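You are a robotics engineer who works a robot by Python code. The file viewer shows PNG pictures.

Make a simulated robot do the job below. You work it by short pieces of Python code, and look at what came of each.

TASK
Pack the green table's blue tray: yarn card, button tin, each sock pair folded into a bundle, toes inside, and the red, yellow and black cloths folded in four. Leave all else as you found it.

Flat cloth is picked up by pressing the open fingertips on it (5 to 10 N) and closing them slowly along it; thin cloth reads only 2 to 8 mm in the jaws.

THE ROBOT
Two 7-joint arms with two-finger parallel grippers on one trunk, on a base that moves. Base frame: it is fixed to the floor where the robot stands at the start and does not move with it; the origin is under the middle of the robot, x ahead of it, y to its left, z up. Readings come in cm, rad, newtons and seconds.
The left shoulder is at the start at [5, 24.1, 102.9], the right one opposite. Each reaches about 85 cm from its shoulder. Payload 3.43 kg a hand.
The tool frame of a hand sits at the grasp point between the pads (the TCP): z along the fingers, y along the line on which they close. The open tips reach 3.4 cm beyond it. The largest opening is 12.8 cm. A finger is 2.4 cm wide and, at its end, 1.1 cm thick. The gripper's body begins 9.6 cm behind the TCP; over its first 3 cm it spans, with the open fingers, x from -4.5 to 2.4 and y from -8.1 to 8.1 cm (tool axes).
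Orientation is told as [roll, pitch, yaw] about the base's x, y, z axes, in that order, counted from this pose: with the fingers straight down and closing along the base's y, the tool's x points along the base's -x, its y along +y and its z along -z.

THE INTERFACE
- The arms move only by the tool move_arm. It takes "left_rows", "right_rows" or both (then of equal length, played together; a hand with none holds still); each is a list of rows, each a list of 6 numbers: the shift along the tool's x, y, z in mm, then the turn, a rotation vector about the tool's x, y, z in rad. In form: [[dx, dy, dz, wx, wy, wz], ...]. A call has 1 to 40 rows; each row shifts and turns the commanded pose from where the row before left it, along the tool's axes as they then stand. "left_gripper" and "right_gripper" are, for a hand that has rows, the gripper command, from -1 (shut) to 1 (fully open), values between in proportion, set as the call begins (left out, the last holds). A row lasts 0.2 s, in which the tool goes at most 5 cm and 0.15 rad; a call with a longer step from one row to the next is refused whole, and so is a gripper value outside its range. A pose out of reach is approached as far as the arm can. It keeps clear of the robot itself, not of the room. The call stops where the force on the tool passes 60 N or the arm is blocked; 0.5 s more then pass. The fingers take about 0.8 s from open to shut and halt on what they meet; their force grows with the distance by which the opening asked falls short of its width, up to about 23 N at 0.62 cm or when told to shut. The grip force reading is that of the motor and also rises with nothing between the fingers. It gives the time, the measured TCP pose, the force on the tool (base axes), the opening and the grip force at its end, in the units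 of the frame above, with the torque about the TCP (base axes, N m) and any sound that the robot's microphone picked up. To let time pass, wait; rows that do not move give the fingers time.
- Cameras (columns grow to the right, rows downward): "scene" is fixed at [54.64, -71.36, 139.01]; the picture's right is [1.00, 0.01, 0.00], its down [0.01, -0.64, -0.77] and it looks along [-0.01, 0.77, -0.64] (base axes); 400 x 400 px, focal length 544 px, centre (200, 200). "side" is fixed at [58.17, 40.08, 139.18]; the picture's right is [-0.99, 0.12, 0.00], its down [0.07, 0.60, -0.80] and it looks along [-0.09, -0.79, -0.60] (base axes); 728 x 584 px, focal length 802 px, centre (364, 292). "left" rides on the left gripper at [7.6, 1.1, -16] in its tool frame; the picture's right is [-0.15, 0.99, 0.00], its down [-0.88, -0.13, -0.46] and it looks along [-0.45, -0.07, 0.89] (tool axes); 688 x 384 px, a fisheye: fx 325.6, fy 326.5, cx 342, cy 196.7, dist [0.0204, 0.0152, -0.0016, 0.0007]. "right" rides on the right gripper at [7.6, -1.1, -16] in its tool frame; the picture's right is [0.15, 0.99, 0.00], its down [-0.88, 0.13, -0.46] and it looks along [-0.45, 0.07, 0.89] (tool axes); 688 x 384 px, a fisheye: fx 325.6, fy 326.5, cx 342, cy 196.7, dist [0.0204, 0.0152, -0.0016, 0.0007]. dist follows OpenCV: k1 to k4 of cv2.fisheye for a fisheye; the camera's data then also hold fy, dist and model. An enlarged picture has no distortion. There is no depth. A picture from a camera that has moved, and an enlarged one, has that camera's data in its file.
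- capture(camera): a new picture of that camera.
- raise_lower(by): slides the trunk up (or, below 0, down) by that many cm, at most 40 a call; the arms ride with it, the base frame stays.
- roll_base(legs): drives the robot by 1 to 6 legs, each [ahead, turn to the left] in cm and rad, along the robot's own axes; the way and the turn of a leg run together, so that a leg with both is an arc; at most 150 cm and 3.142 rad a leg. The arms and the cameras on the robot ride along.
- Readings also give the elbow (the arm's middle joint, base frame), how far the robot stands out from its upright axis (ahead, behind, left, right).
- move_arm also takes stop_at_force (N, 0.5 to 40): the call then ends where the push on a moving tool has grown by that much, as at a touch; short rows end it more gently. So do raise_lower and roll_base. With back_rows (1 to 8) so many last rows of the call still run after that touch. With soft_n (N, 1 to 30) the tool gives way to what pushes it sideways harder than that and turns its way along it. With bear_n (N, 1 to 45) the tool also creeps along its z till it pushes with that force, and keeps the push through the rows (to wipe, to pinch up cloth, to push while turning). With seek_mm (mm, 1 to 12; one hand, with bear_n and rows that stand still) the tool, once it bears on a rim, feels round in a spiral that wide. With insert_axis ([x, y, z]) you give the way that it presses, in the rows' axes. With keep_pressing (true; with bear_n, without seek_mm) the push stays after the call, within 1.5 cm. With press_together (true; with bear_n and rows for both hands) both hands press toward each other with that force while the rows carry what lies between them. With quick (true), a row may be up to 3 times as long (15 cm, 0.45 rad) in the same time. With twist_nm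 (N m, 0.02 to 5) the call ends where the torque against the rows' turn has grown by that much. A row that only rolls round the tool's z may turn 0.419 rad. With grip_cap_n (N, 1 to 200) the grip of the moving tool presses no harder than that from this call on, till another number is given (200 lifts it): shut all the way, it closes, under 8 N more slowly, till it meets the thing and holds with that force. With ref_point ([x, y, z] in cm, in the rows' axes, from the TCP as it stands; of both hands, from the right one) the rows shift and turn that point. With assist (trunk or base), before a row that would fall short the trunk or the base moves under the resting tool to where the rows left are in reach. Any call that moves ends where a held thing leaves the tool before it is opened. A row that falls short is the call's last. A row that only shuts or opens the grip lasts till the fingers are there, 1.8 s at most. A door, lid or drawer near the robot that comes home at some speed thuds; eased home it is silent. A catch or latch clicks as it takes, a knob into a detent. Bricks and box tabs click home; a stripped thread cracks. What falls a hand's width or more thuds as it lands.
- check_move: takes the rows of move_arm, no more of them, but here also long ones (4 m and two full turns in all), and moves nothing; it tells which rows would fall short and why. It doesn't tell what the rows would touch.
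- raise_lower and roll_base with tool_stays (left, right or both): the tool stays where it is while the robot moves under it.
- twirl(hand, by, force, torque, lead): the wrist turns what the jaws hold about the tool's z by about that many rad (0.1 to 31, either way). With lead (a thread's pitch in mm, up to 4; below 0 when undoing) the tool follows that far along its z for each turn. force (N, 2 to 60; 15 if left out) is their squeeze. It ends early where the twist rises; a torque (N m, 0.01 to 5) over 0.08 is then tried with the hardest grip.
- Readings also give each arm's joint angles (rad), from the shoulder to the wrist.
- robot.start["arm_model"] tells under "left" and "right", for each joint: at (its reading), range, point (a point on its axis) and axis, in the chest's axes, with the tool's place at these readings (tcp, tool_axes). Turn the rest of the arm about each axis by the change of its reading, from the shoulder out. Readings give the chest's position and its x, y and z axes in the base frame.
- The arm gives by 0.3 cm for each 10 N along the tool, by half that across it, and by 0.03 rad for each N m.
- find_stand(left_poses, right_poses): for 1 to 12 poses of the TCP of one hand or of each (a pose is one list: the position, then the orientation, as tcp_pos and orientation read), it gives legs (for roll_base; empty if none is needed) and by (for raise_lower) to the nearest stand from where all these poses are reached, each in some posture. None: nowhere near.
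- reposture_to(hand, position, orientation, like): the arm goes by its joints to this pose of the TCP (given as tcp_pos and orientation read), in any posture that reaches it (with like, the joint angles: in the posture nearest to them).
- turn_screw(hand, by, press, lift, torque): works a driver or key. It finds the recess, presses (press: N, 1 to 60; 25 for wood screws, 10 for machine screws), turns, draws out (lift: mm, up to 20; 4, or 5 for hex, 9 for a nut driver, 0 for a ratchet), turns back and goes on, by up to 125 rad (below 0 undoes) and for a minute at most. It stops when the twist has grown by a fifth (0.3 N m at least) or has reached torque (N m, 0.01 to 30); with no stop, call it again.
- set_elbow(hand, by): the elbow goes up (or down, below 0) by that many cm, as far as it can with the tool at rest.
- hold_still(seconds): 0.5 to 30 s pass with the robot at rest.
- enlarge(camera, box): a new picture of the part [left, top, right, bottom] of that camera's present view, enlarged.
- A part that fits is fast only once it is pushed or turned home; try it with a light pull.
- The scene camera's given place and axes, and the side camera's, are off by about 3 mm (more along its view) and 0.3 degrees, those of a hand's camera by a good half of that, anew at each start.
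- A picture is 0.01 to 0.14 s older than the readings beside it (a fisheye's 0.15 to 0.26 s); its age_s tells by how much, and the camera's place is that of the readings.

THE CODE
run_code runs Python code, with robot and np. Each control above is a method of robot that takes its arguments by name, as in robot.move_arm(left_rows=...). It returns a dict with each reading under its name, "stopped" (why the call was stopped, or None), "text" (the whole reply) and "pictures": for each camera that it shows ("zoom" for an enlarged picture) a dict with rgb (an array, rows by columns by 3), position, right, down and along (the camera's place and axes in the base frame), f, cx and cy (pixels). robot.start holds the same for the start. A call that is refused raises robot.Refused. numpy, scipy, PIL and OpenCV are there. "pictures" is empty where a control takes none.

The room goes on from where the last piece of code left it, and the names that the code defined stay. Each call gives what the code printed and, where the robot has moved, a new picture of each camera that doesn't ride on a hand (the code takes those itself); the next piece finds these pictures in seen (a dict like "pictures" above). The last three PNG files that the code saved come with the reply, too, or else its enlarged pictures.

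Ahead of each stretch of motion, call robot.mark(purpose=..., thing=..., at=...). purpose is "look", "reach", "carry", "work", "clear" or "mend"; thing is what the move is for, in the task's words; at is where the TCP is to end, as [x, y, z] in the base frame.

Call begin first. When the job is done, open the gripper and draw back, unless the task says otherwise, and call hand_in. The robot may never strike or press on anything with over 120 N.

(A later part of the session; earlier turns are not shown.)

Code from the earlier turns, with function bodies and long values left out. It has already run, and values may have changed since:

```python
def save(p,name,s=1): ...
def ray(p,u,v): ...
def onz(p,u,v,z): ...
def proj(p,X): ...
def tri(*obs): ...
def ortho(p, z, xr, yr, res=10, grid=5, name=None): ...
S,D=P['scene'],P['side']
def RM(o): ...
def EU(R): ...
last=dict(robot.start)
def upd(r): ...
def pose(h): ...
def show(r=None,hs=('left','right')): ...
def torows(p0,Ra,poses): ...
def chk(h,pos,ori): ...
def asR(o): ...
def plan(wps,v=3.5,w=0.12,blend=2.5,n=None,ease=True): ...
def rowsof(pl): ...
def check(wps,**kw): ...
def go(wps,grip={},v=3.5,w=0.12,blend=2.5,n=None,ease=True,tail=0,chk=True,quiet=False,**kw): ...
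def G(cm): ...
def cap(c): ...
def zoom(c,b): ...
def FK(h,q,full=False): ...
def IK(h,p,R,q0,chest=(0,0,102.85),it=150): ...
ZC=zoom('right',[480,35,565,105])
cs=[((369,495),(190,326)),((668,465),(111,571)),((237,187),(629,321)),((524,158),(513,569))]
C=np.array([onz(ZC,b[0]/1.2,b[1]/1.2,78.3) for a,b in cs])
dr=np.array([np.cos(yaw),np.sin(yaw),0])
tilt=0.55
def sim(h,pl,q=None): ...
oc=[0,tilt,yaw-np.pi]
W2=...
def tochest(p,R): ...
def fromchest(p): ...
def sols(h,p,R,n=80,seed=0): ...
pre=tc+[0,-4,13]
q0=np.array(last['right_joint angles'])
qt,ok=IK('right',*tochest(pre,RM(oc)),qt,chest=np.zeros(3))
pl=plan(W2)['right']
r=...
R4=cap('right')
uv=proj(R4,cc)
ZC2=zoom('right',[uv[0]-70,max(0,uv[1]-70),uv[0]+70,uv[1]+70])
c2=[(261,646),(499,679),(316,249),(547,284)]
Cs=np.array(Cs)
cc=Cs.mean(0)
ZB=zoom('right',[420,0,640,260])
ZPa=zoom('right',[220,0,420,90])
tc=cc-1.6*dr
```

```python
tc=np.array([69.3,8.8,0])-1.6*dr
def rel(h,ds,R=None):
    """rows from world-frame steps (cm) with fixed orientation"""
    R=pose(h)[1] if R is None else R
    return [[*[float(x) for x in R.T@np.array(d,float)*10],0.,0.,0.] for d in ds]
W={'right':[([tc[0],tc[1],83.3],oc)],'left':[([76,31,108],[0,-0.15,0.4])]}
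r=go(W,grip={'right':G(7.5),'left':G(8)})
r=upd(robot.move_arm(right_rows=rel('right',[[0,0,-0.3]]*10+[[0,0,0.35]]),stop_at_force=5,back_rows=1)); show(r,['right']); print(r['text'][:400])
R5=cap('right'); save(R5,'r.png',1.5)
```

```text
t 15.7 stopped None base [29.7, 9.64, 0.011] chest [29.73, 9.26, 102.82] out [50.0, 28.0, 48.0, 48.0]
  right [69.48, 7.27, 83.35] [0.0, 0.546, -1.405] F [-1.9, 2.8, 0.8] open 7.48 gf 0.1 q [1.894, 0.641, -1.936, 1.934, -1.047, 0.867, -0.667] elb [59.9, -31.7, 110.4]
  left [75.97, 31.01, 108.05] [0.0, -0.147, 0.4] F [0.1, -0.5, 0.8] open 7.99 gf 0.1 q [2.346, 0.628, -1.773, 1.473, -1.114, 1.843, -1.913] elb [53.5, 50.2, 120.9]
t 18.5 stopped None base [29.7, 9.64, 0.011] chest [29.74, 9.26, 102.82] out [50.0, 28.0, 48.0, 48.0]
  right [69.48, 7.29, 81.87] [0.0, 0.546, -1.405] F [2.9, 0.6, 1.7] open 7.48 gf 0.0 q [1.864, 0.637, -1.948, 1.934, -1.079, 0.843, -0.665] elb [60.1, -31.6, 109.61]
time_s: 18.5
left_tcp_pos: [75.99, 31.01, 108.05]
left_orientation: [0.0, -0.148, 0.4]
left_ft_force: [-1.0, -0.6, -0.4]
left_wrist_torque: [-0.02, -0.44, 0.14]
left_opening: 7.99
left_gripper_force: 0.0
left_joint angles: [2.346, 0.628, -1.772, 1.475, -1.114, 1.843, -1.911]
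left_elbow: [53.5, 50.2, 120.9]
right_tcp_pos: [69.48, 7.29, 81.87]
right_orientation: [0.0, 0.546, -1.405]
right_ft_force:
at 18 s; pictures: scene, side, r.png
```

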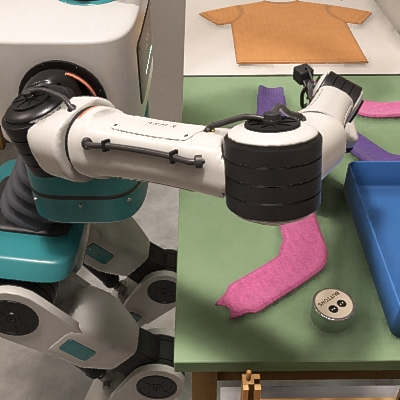

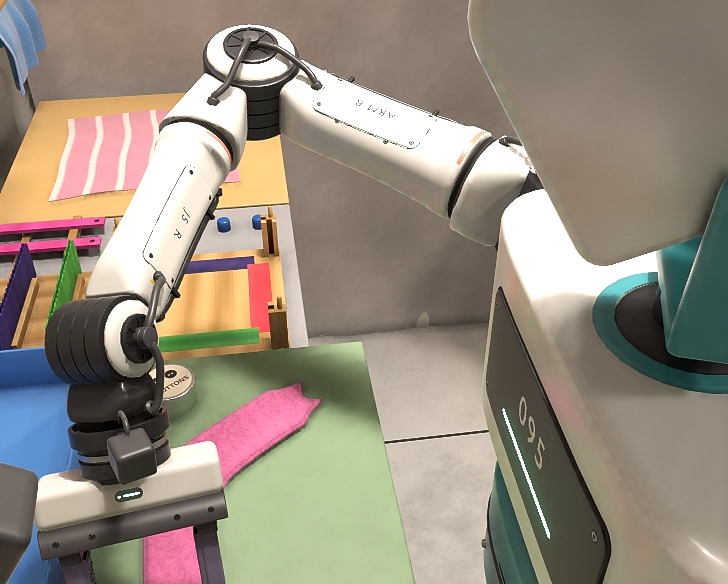

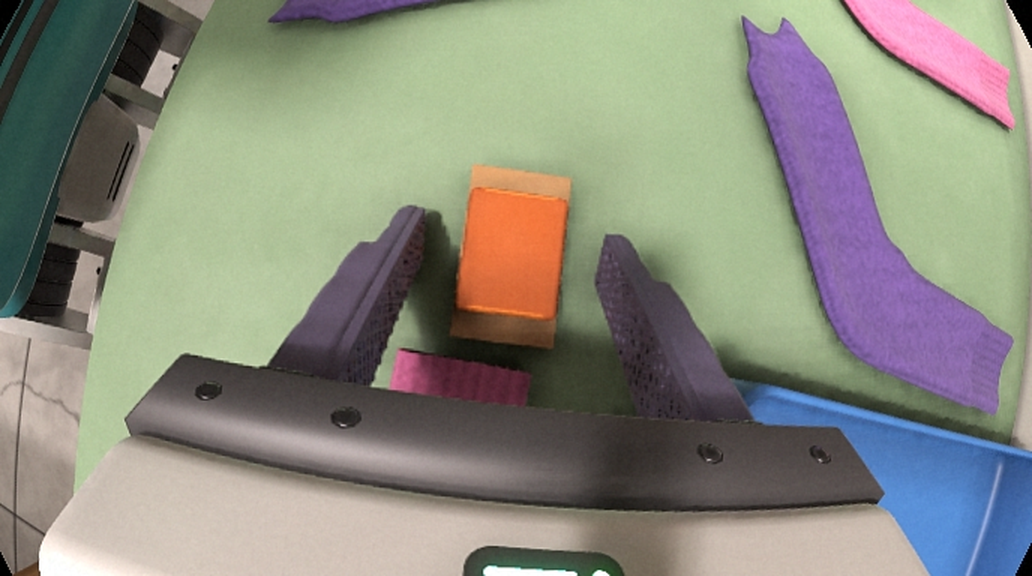

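```python
print(r['stopped'],[k for k in r if k not in robot.start]); print(r['text'][-500:])
def grip(h,cm=None,val=None,n=1,**kw):
    hs=[h] if isinstance(h,str) else h
    v=val if val is not None else G(cm)
    a={}
    for x in hs: a[x+'_rows']=[[0.]*6]*n; a[x+'_gripper']=float(v)
    r=upd(robot.move_arm(**a,**kw)); show(r,hs); return r
r=grip('right',val=-1)
zc=pose('right')[0][2]
of=[0,tilt,-np.pi]
robot.mark(purpose='carry',thing='yarn card',at=[100,-11,zc+0.3])
W={'right':[([70,6,zc+9],oc),([84,-8,zc+10],[0,tilt,-2.7]),([97,-11,zc+5],of),([100,-11,zc+1.6],of)]}
print(check(W))
if 3.5<last['right_opening']<5:
    r=go(W)
    R6=cap('right'); save(R6,'r.png',1.5)
```

```text
None ["right joints allow a turn about the tool's z of", 'a touch in row 8; it went on from row 11']
.46, 0.18]
right_opening: 7.48
right_gripper_force: 0.0
right_joint angles: [1.864, 0.637, -1.948, 1.934, -1.079, 0.843, -0.665]
right_elbow: [60.1, -31.6, 109.61]
right joints allow a turn about the tool's z of: [4.363, -2.443]
a touch in row 8; it went on from row 11
trunk travel left (down, up): [-20.0, 20.1]
robot x, y, heading: [29.7, 9.64, 0.011]
stands out: [50.0, 28.0, 48.0, 48.0]
chest position: [29.74, 9.26, 102.82]
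chest axes: [[1.0, 0.0071, 0.0], [-0.0071, 1.0, 0.0], [0.0, 0.0, 1.0]]
t 19.8 stopped None base [29.7, 9.64, 0.011] chest [29.74, 9.26, 102.82] out [50.0, 28.0, 48.0, 48.0]
  right [69.48, 7.27, 81.88] [0.002, 0.553, -1.403] F [2.1, 1.3, 1.1] open 4.28 gf 22.9 q [1.861, 0.642, -1.946, 1.936, -1.077, 0.84, -0.67] elb [60.1, -31.7, 109.5]
21 rows: every row is in reach
t 24.5 stopped None base [29.7, 9.64, 0.011] chest [29.73, 9.26, 102.87] out [73.0, 28.0, 48.0, 43.0]
  right [99.98, -10.99, 83.46] [0.002, 0.553, -3.138] F [0.5, 2.3, 1.9] open 4.28 gf 22.8 q [1.883, 0.44, -2.136, 1.185, -1.536, 0.876, 0.801] elb [62.7, -26.3, 110.7]
at 24 s; pictures: scene, side, r.png
```

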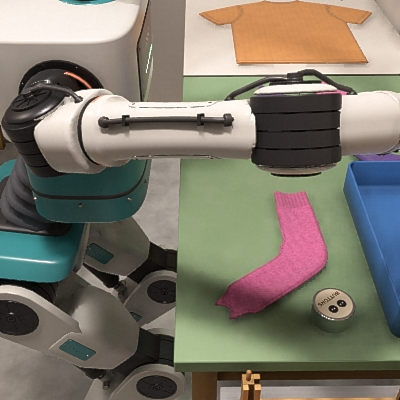

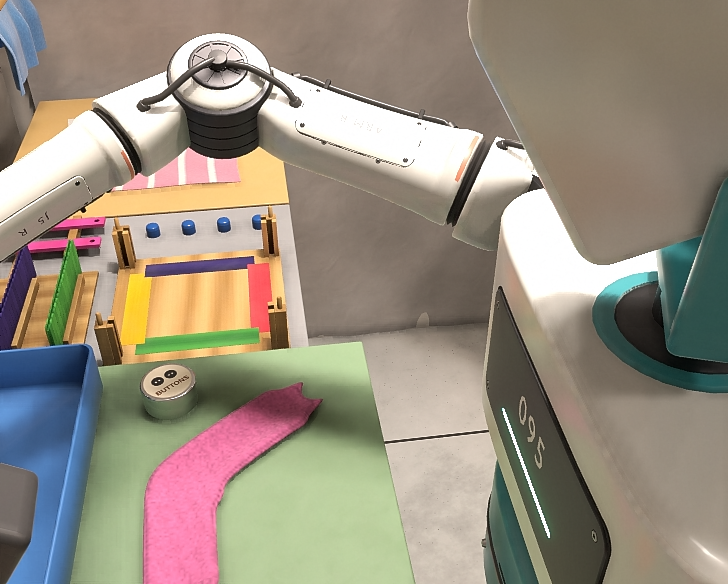

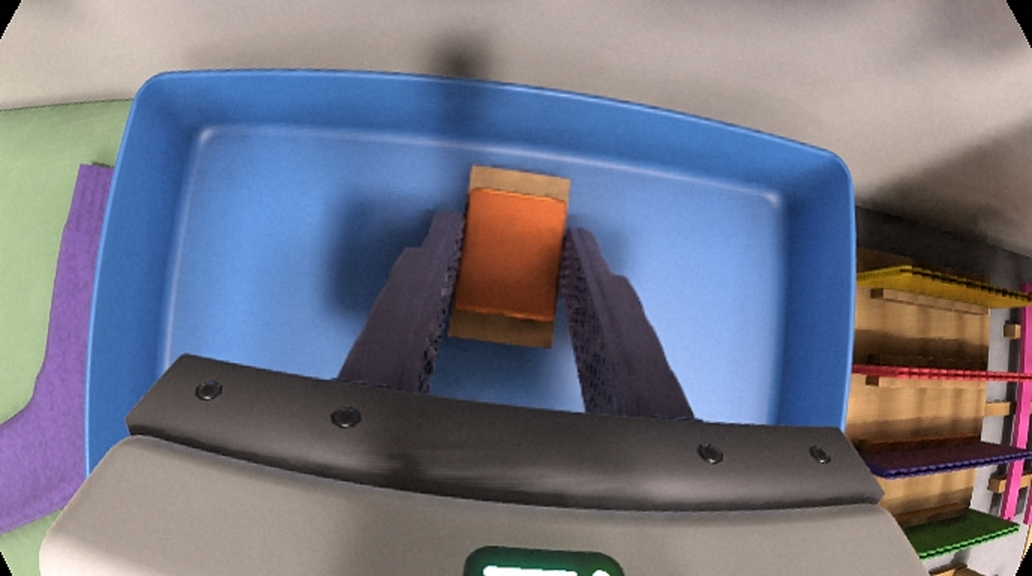

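```python
r=upd(robot.move_arm(right_rows=rel('right',[[0,0,-0.3]]*5),stop_at_force=5)); show(r,['right'])
zf=pose('right')[0][2]
robot.mark(purpose='clear',thing='yarn card',at=[96,-11,88])
r=grip('right',6.5)
tt=np.array([71.7-1.25,-23.05,82.2])
robot.mark(purpose='reach',thing='button tin',at=[float(x) for x in tt])
W={'right':[([95,-12,89],of),([82,-19,91],of),(tt+[-1,0,7],of)]}
r=go(W,grip={'right':G(8.5)})
R7=cap('right'); save(R7,'r.png',1.5)
uv=proj(R7,[71.7,-23.05,81]); ZN=zoom('right',[uv[0]-70,max(0,uv[1]-70),uv[0]+70,uv[1]+70]); ortho(ZN,81,(62,82),(-33,-13),res=30,grid=1,name='o1.png')
```

```text
t 26.2 stopped stopped in row 5 (right hand): the force on the tool changed by as much as was asked; the commanded pose now lies on the row's line, as far along as the tool got base [29.7, 9.64, 0.011] chest [29.73, 9.26, 102.86] out [73.0, 28.0, 48.0, 43.0]
  right [100.03, -10.99, 82.38] [0.002, 0.552, -3.138] F [0.3, 1.4, 0.2] open 4.28 gf 22.9 q [1.864, 0.436, -2.14, 1.182, -1.552, 0.86, 0.812] elb [62.9, -26.2, 110.2]
t 27.2 stopped None base [29.7, 9.64, 0.011] chest [29.74, 9.26, 102.87] out [73.0, 28.0, 48.0, 43.0]
  right [100.0, -11.01, 82.31] [0.002, 0.552, -3.138] F [0.7, 0.0, -0.7] open 6.49 gf 0.0 q [1.864, 0.438, -2.14, 1.183, -1.552, 0.859, 0.813] elb [62.9, -26.2, 110.1]
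t 30.1 stopped None base [29.7, 9.64, 0.011] chest [29.73, 9.25, 102.88] out [50.0, 28.0, 48.0, 61.0]
  right [69.45, -22.91, 89.34] [0.0, 0.55, 3.138] F [-1.1, -1.3, -0.2] open 8.5 gf 0.0 q [2.398, 1.517, -2.119, 2.447, -1.775, 1.393, 0.955] elb [38.2, -45.7, 104.7]
at 30 s; pictures: scene, side, r.png, o1.png
```

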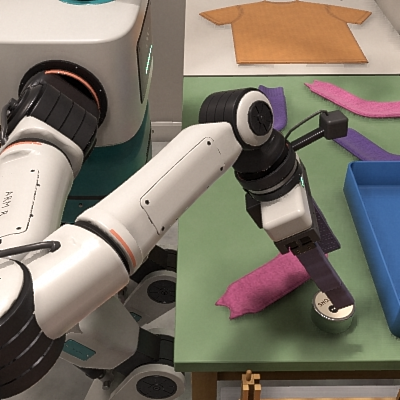

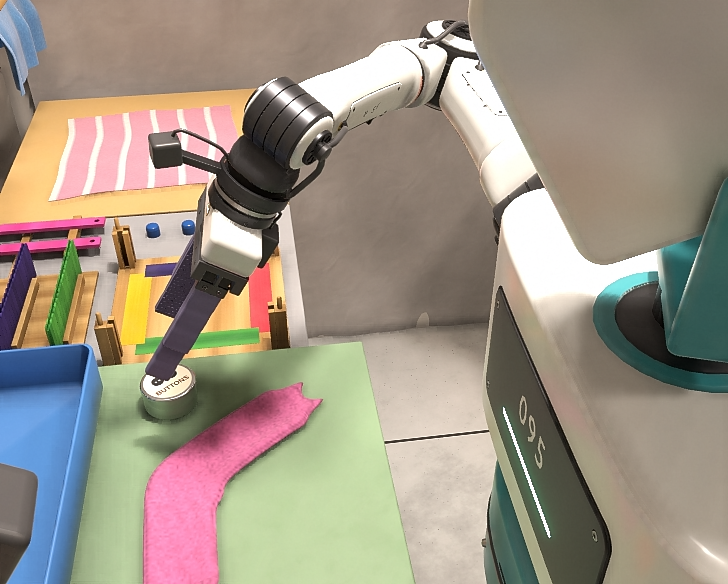

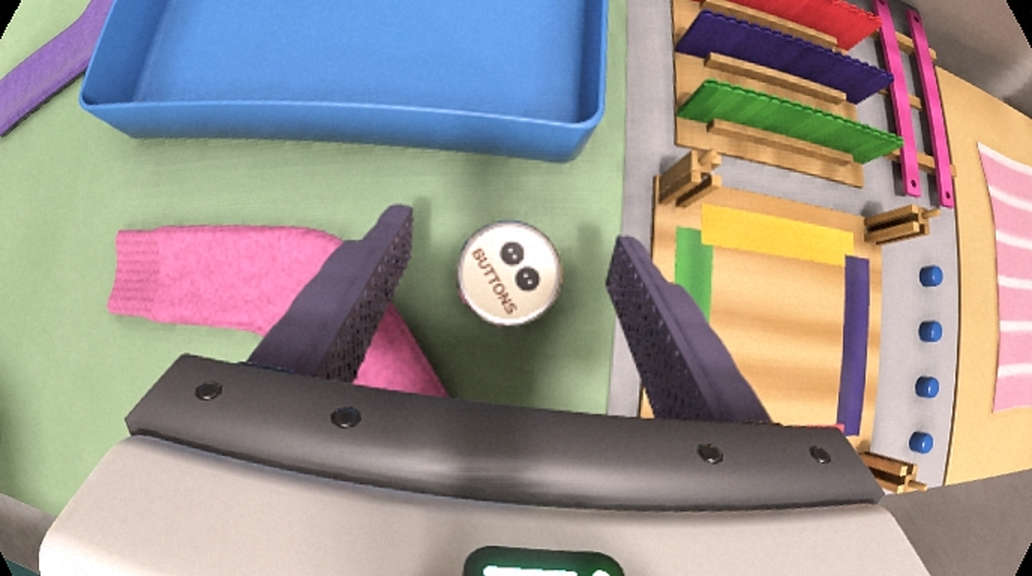

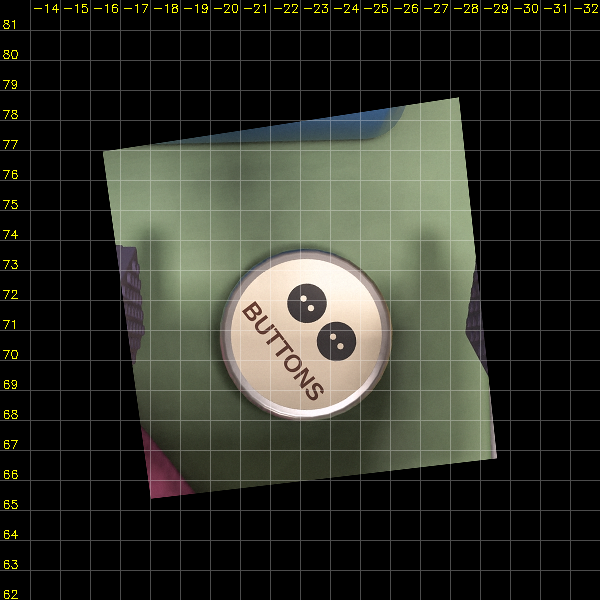

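```python
tt=np.array([71.25-1.25,-23.2,82.3])
r=go({'right':[(tt,of)]},v=2.5)
r=grip('right',val=-1,grip_cap_n=15)
robot.mark(purpose='carry',thing='button tin',at=[101.5,-19.8,82.8])
W={'right':[([72,-23,91],of),([85,-21,92],of),([98,-19.8,87],of),([101.5,-19.8,83.9],of)]}
print(check(W))
if 5<last['right_opening']<6.2:
    r=go(W)
    R8=cap('right'); save(R8,'r.png',1.5)
```

```text
t 31.7 stopped None base [29.7, 9.64, 0.011] chest [29.74, 9.26, 102.88] out [50.0, 28.0, 48.0, 61.0]
  right [69.97, -23.26, 82.23] [0.002, 0.546, -3.136] F [-0.5, -1.0, -0.2] open 8.5 gf 0.1 q [2.201, 1.545, -2.229, 2.454, -2.033, 1.22, 0.995] elb [37.8, -45.7, 103.3]
t 33.3 stopped None base [29.7, 9.64, 0.011] chest [29.74, 9.26, 102.88] out [50.0, 28.0, 48.0, 61.0]
  right [69.98, -23.26, 82.24] [0.002, 0.546, -3.136] F [-1.6, 0.0, 0.3] open 5.64 gf 13.7 q [2.201, 1.546, -2.227, 2.454, -2.033, 1.22, 0.995] elb [37.8, -45.8, 103.3]
14 rows: every row is in reach
t 36.6 stopped None base [29.7, 9.64, 0.011] chest [29.74, 9.25, 102.9] out [74.0, 28.0, 48.0, 47.0]
  right [101.48, -19.92, 83.99] [-0.002, 0.553, 3.135] F [0.3, -2.0, 0.0] open 5.64 gf 13.8 q [1.785, 0.599, -1.958, 1.077, -1.564, 0.934, 0.546] elb [61.2, -30.6, 107.8]
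at 37 s; pictures: scene, side, r.png
```

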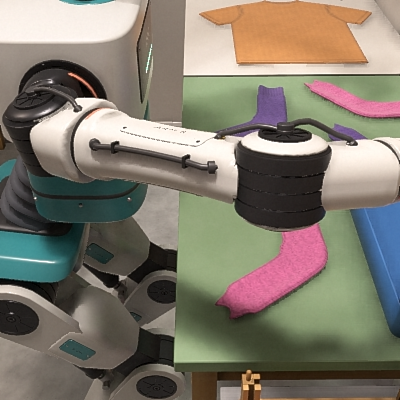

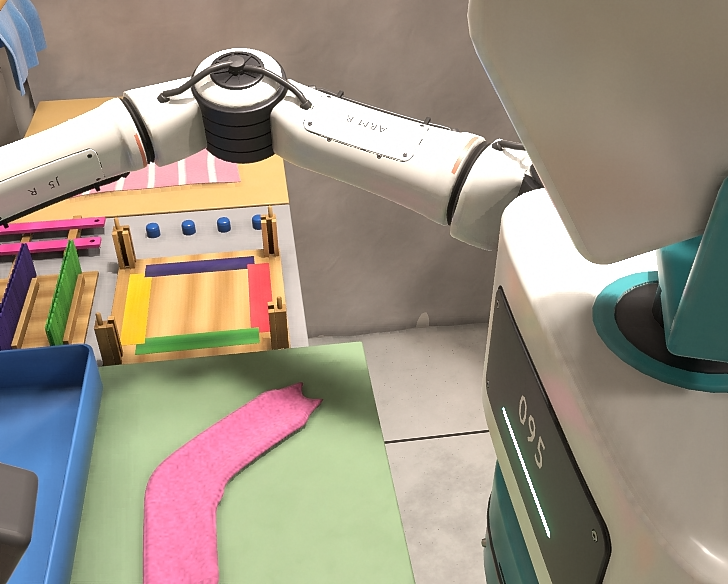

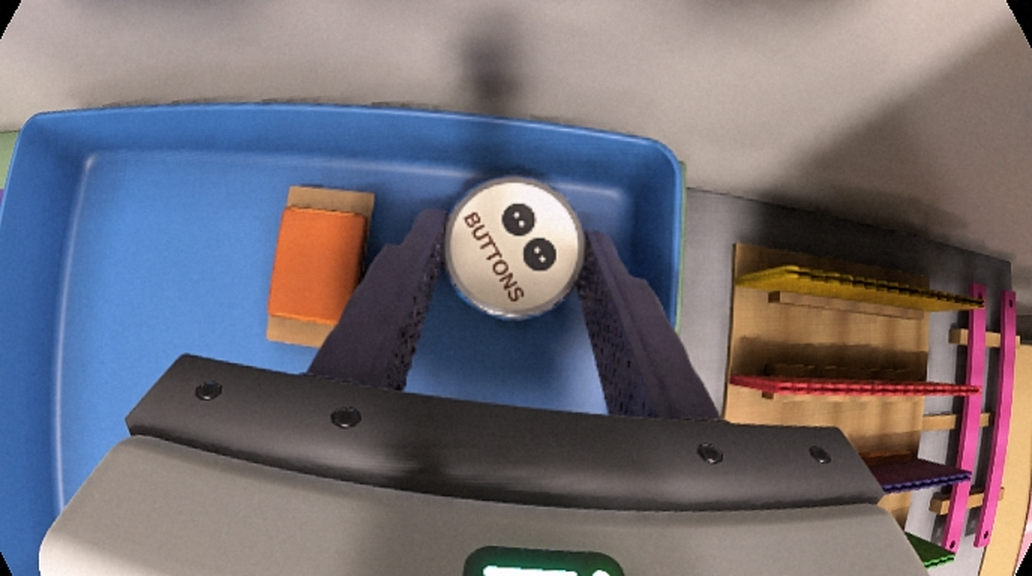

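```python
r=upd(robot.move_arm(right_rows=rel('right',[[0,0,-0.3]]*5),stop_at_force=5)); show(r,['right'])
robot.mark(purpose='clear',thing='button tin',at=[72,-6,100])
r=grip('right',7.2,grip_cap_n=200)
W={'right':[([96,-19,90],of),([80,-14,96],[0,0.8,-2.5]),([72,-6,100],[0,1.2,-1.45])]}
print(check(W))
r=go(W,grip={'right':G(7.2)})
R9=cap('right'); save(R9,'r.png',1.5)
L4=cap('left'); save(L4,'l.png',1.5)
ZL4=zoom('left',[130,0,560,280]); ortho(ZL4,78.6,(48,108),(0,55),res=16,name='o1.png')
```

```text
t 37.8 stopped None base [29.7, 9.64, 0.011] chest [29.71, 9.27, 102.91] out [74.0, 28.0, 48.0, 47.0]
  right [101.53, -19.91, 82.73] [0.0, 0.557, 3.136] F [-1.1, 1.9, 2.8] open 5.64 gf 13.5 q [1.763, 0.597, -1.965, 1.077, -1.58, 0.909, 0.559] elb [61.4, -30.5, 107.3]
t 38.7 stopped None base [29.7, 9.64, 0.011] chest [29.73, 9.26, 102.89] out [74.0, 28.0, 48.0, 47.0]
  right [101.55, -19.89, 82.42] [0.0, 0.548, 3.136] F [-1.4, 1.5, 0.2] open 7.17 gf 0.0 q [1.758, 0.592, -1.963, 1.066, -1.573, 0.913, 0.55] elb [61.5, -30.4, 107.1]
20 rows: every row is in reach
t 43.1 stopped None base [29.7, 9.64, 0.011] chest [29.74, 9.26, 102.91] out [50.0, 28.0, 48.0, 58.0]
  right [71.84, -6.1, 99.98] [0.009, 1.203, -1.438] F [-1.3, 0.3, -0.4] open 7.17 gf 0.2 q [1.758, 1.18, -1.63, 1.752, -0.354, 1.189, -1.3] elb [48.5, -42.6, 105.3]
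at 43 s; pictures: scene, side, r.png, l.png, o1.png
```

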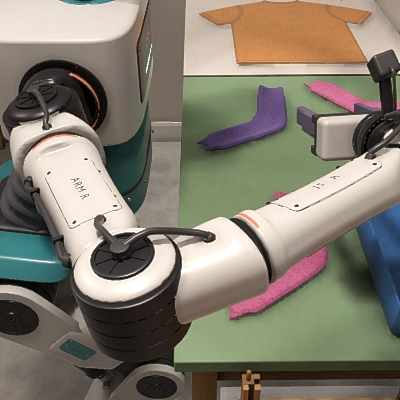

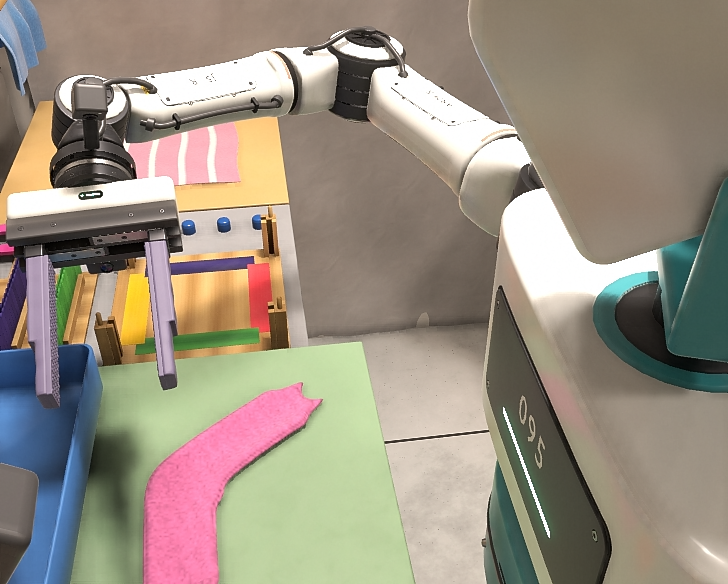

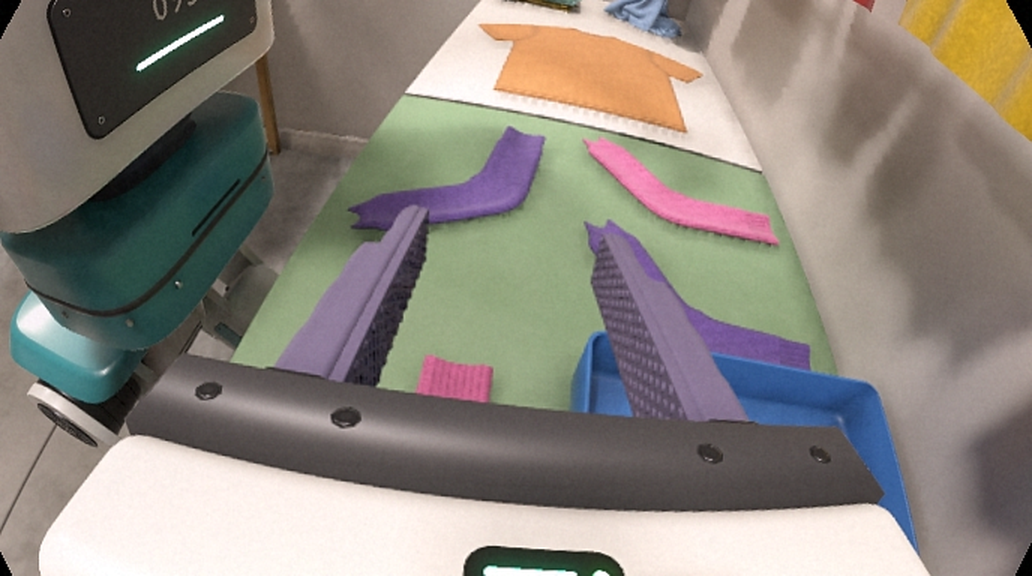

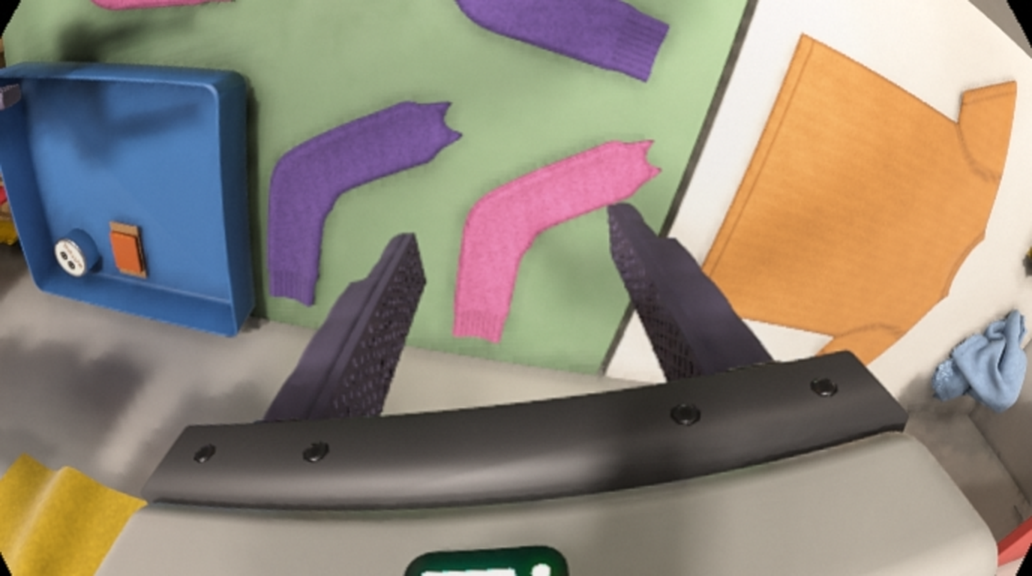

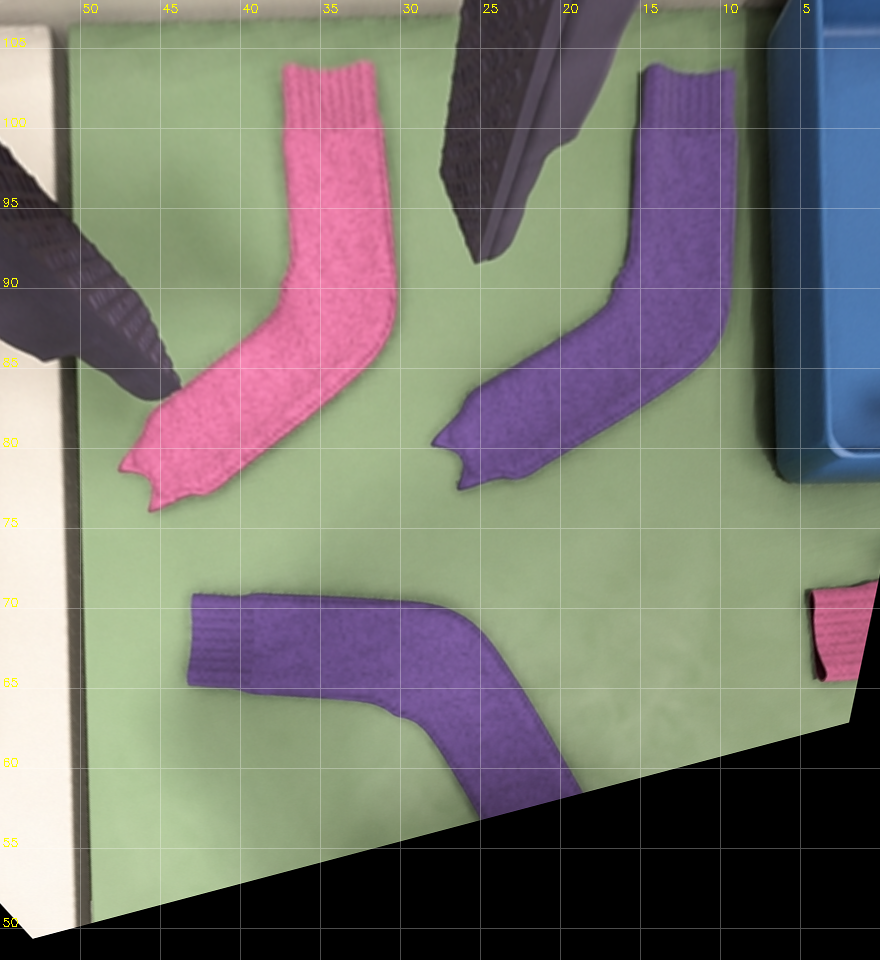

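```python
print('B toe',onz(ZB,69,260,78.5),onz(ZB,114,253,78.5),'cuff',onz(ZB,408,552,78.6),onz(ZB,386,633,78.6))
print('A toe',onz(ZPa,49,293,78.5),onz(ZPa,64,378,78.5))
print('A toe scene',onz(S,492/2.5,358/2.5,78.5),onz(S,513/2.5,377/2.5,78.5),'B toe scene',onz(S,807/2.5,318/2.5,78.5),onz(S,836/2.5,310/2.5,78.5))
pB=np.array([81.6,23.0]); yB=np.radians(32); yA=np.radians(120)
W={'left':[([81,24,90],[0,0,yB]),([*pB,82.0],[0,0,yB]),([83,20,95],[0,0,yB]),([80,22,112],[0,0,yB+0.3]),([68,38,110],[0,0,yA]),([58.5,22.5,83],[0,0,yA])]}
print(check(W,v=4.5))
for q,ok,e in sim('left',plan(W)['left'])[::3]: print(q,ok,e)
```

```text
B toe [77.99 25.51 78.5 ] [80.7  26.96 78.5 ] cuff [104.43  14.02  78.6 ] [104.1    8.54  78.6 ]
A toe [52.29 19.49 78.5 ] [53.75 16.71 78.5 ]
A toe scene [52.99 19.94 78.5 ] [54.68 17.27 78.5 ] B toe scene [79.19 26.24 78.5 ] [81.84 27.53 78.5 ]
33 rows: every row is in reach
[ 2.33  0.63 -1.78  1.49 -1.12  1.82 -1.89] True [ 53.83  50.11 120.67]
[ 2.18  0.57 -1.84  1.51 -1.14  1.66 -1.77] True [ 57.07  48.67 117.94]
[ 2.    0.48 -1.9   1.45 -1.18  1.5  -1.7 ] True [ 60.63  46.1  114.07]
[ 1.92  0.42 -1.92  1.42 -1.22  1.43 -1.68] True [ 62.04  44.6  112.15]
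[ 2.04  0.31 -1.84  1.21 -1.11  1.62 -1.73] True [ 61.57  41.36 116.04]
[ 2.19  0.28 -1.8   1.06 -1.02  1.82 -1.63] True [ 59.47  40.15 120.22]
[ 2.31  0.28 -1.8   0.96 -0.96  1.96 -1.46] True [ 57.25  40.13 123.04]
[ 2.4   0.47 -1.86  1.22 -0.92  1.92 -1.06] True [ 54.25  45.89 123.45]
[ 2.49  0.64 -1.93  1.42 -0.89  1.91 -0.71] True [ 50.69  50.53 123.21]
[ 2.6   0.8  -2.01  1.57 -0.88  1.92 -0.39] True [ 46.92  54.38 122.21]
[ 2.6   0.88 -2.04  1.89 -0.88  1.73 -0.14] True [ 46.18  56.18 120.57]
[ 2.51  0.84 -2.08  2.17 -0.95  1.46  0.08] True [ 48.15  55.41 120.12]
[ 2.37  0.67 -2.14  2.34 -1.11  1.17  0.35] True [ 52.84  51.39 120.45]
at 43 s; pictures: scene, side
```

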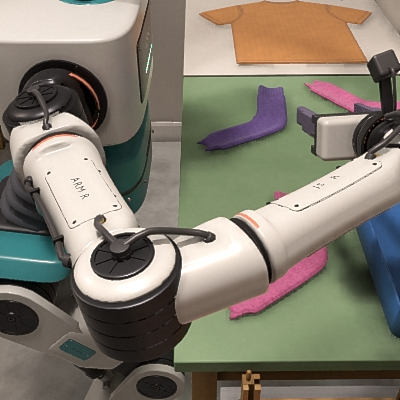

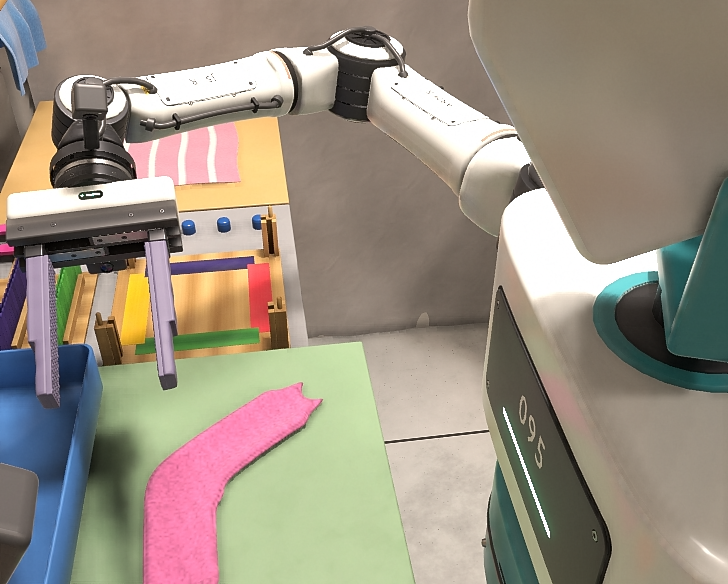

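```python
pB=np.array([81.85,22.55])
robot.mark(purpose='reach',thing='purple sock',at=[*pB,82.0])
r=go({'left':[([*pB,90],[0,0,yB]),([*pB,82.8],[0,0,yB])]},grip={'left':G(5.6)})
def press(hs,f=7,n=4,**kw):
    hs=[hs] if isinstance(hs,str) else hs
    r=upd(robot.move_arm(**{h+'_rows':[[0.]*6]*n for h in hs},bear_n=f,**kw)); show(r,hs); return r
r=press('left',7,5)
L5=cap('left'); save(L5,'l.png',1.5)
```

```text
t 45.5 stopped None base [29.7, 9.64, 0.011] chest [29.75, 9.26, 102.88] out [58.0, 28.0, 42.0, 58.0]
  left [81.87, 22.55, 82.71] [0.003, 0.0, 0.558] F [-0.4, 0.0, 1.1] open 5.58 gf 0.0 q [1.881, 0.428, -1.936, 1.428, -1.253, 1.395, -1.67] elb [62.31, 44.7, 111.11]
t 46.7 stopped None base [29.7, 9.64, 0.011] chest [29.75, 9.26, 102.88] out [58.0, 28.0, 42.0, 58.0]
  left [81.88, 22.53, 81.9] [0.003, 0.0, 0.558] F [0.0, -1.1, 0.8] open 5.58 gf 0.0 q [1.869, 0.428, -1.941, 1.431, -1.264, 1.381, -1.667] elb [62.4, 44.8, 110.7]
at 47 s; pictures: scene, side, l.png
```

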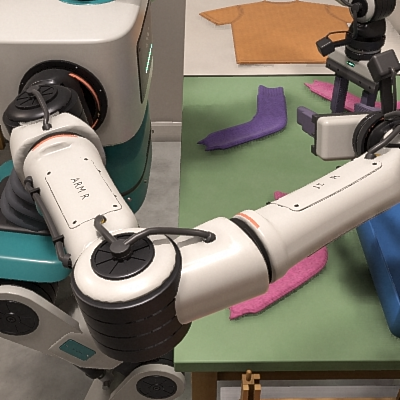

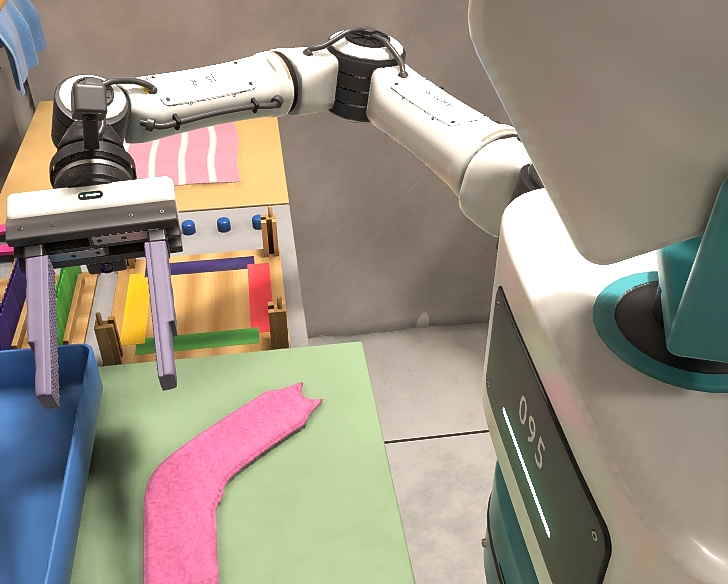

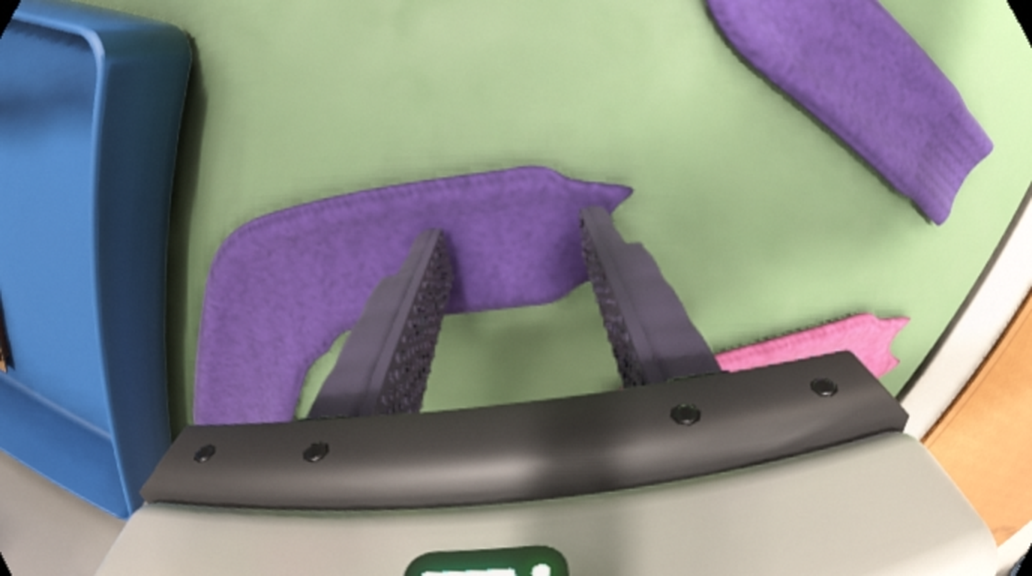

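```python
print(r['text'][-700:])
r=press('left',7,5,keep_pressing=True); print([k for k in r if k not in robot.start])
r=press('left',7,9,left_gripper=-1,grip_cap_n=7); print([k for k in r if k not in robot.start])
L5=cap('left'); save(L5,'l.png',1.5)
save(zoom('right',[350,100,560,260]),'r.png',1.2)
```

```text
1, -1.264, 1.381, -1.667]
left_elbow: [62.4, 44.8, 110.7]
right_tcp_pos: [71.88, -6.07, 99.96]
right_orientation: [0.005, 1.201, -1.443]
right_ft_force: [-3.3, -0.4, 0.2]
right_mean force: [-2.77, -0.77, 0.14]
right_wrist_torque: [0.2, 0.04, -0.59]
right_opening: 7.17
right_gripper_force: 0.1
right_joint angles: [1.759, 1.18, -1.63, 1.752, -0.356, 1.187, -1.297]
right_elbow: [48.5, -42.6, 105.3]
left joints allow a turn about the tool's z of: [1.222, -4.887]
trunk travel left (down, up): [-20.0, 20.1]
robot x, y, heading: [29.7, 9.64, 0.011]
stands out: [58.0, 28.0, 42.0, 58.0]
chest position: [29.75, 9.26, 102.88]
chest axes: [[1.0, 0.0071, -0.0001], [-0.0071, 1.0, 0.0], [0.0001, 0.0, 1.0]]
t 47.9 stopped None base [29.7, 9.64, 0.011] chest [29.69, 9.26, 102.89] out [58.0, 28.0, 42.0, 58.0]
  left [81.88, 22.51, 81.59] [0.0, -0.002, 0.558] F [-0.4, 0.7, 8.6] open 5.58 gf 0.1 q [1.862, 0.428, -1.941, 1.433, -1.271, 1.372, -1.663] elb [62.5, 44.8, 110.5]
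['left_mean force', 'left_still pressing with', 'right_mean force', "left joints allow a turn about the tool's z of"]
t 54.1 stopped None base [29.7, 9.64, 0.011] chest [29.7, 9.25, 102.88] out [58.0, 28.0, 42.0, 58.0]
  left [81.9, 22.5, 81.61] [-0.002, 0.003, 0.558] F [0.1, 0.7, 5.8] open 0.44 gf 7.4 q [1.859, 0.431, -1.936, 1.431, -1.271, 1.375, -1.669] elb [62.5, 44.9, 110.4]
['left_mean force', 'right_mean force', "left joints allow a turn about the tool's z of"]
at 54 s; pictures: scene, side, l.png, r.png
```

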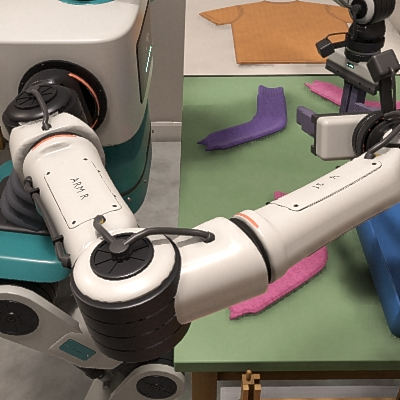

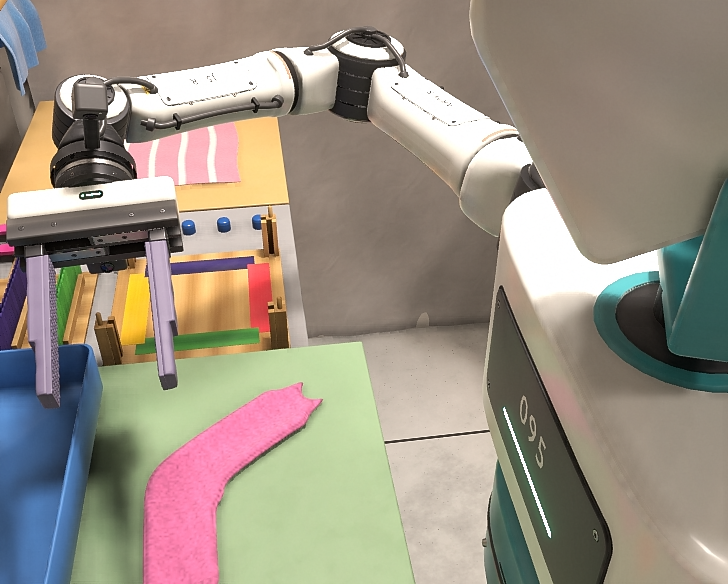

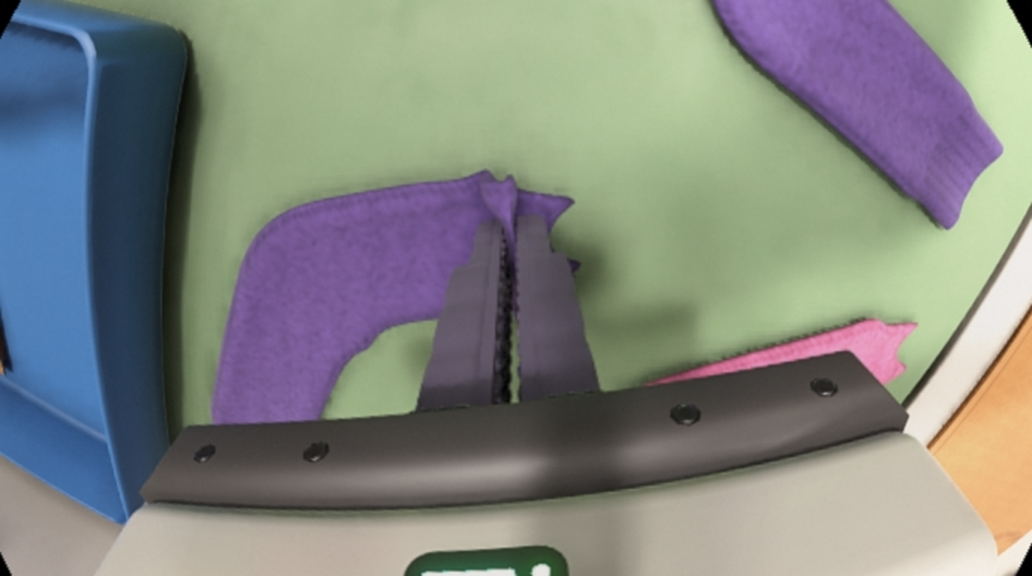

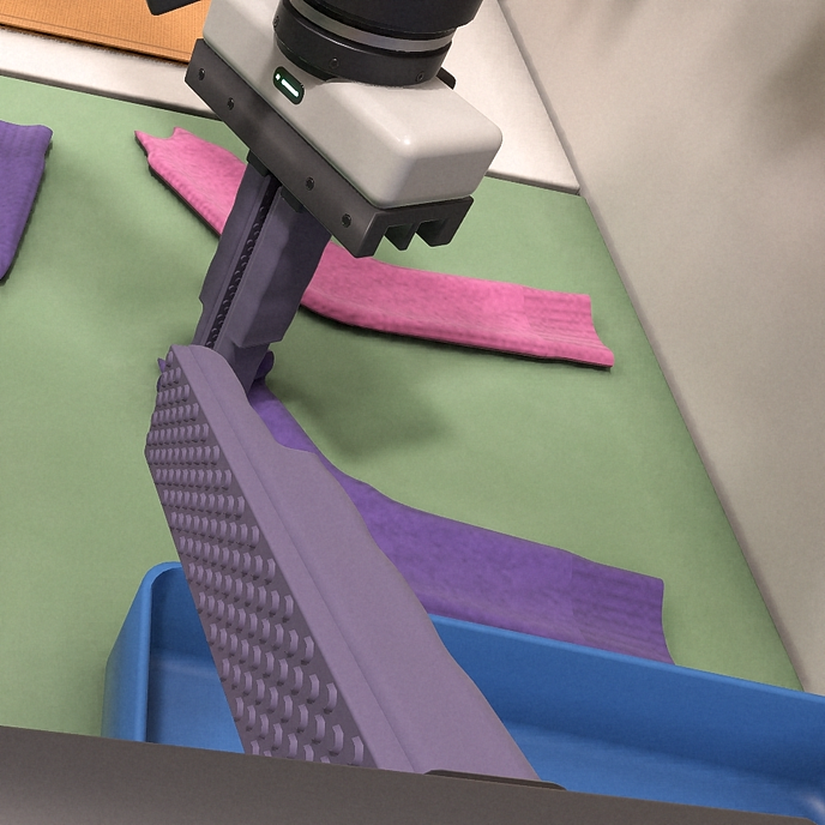

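```python
robot.mark(purpose='carry',thing='purple sock',at=[59.6,22.5,82.5])
W={'left':[([83,20.5,92],[0,0,yB]),([82,21,108],[0,0,yB+0.1]),([76,34,109],[0,0,yA])]}
r=go(W,v=3,w=0.11,tail=3,grip={'left':-1},grip_cap_n=15)
L6=cap('left'); save(L6,'l.png',1.5)
R10=zoom('right',[250,0,480,200]); save(R10,'r.png',1.2)
S1=zoom('scene',[180,0,400,180]); save(S1,'s.png',2)
```

```text
t 59.6 stopped None base [29.7, 9.64, 0.011] chest [29.74, 9.26, 102.9] out [53.0, 28.0, 48.0, 58.0]
  left [75.94, 33.94, 108.69] [-0.002, -0.003, 2.093] F [-0.8, -1.4, 0.7] open 0.41 gf 13.1 q [2.435, 0.604, -1.988, 1.314, -0.935, 1.864, -0.403] elb [52.3, 49.7, 122.6]
at 62 s; pictures: scene, side, l.png, r.png, s.png
```

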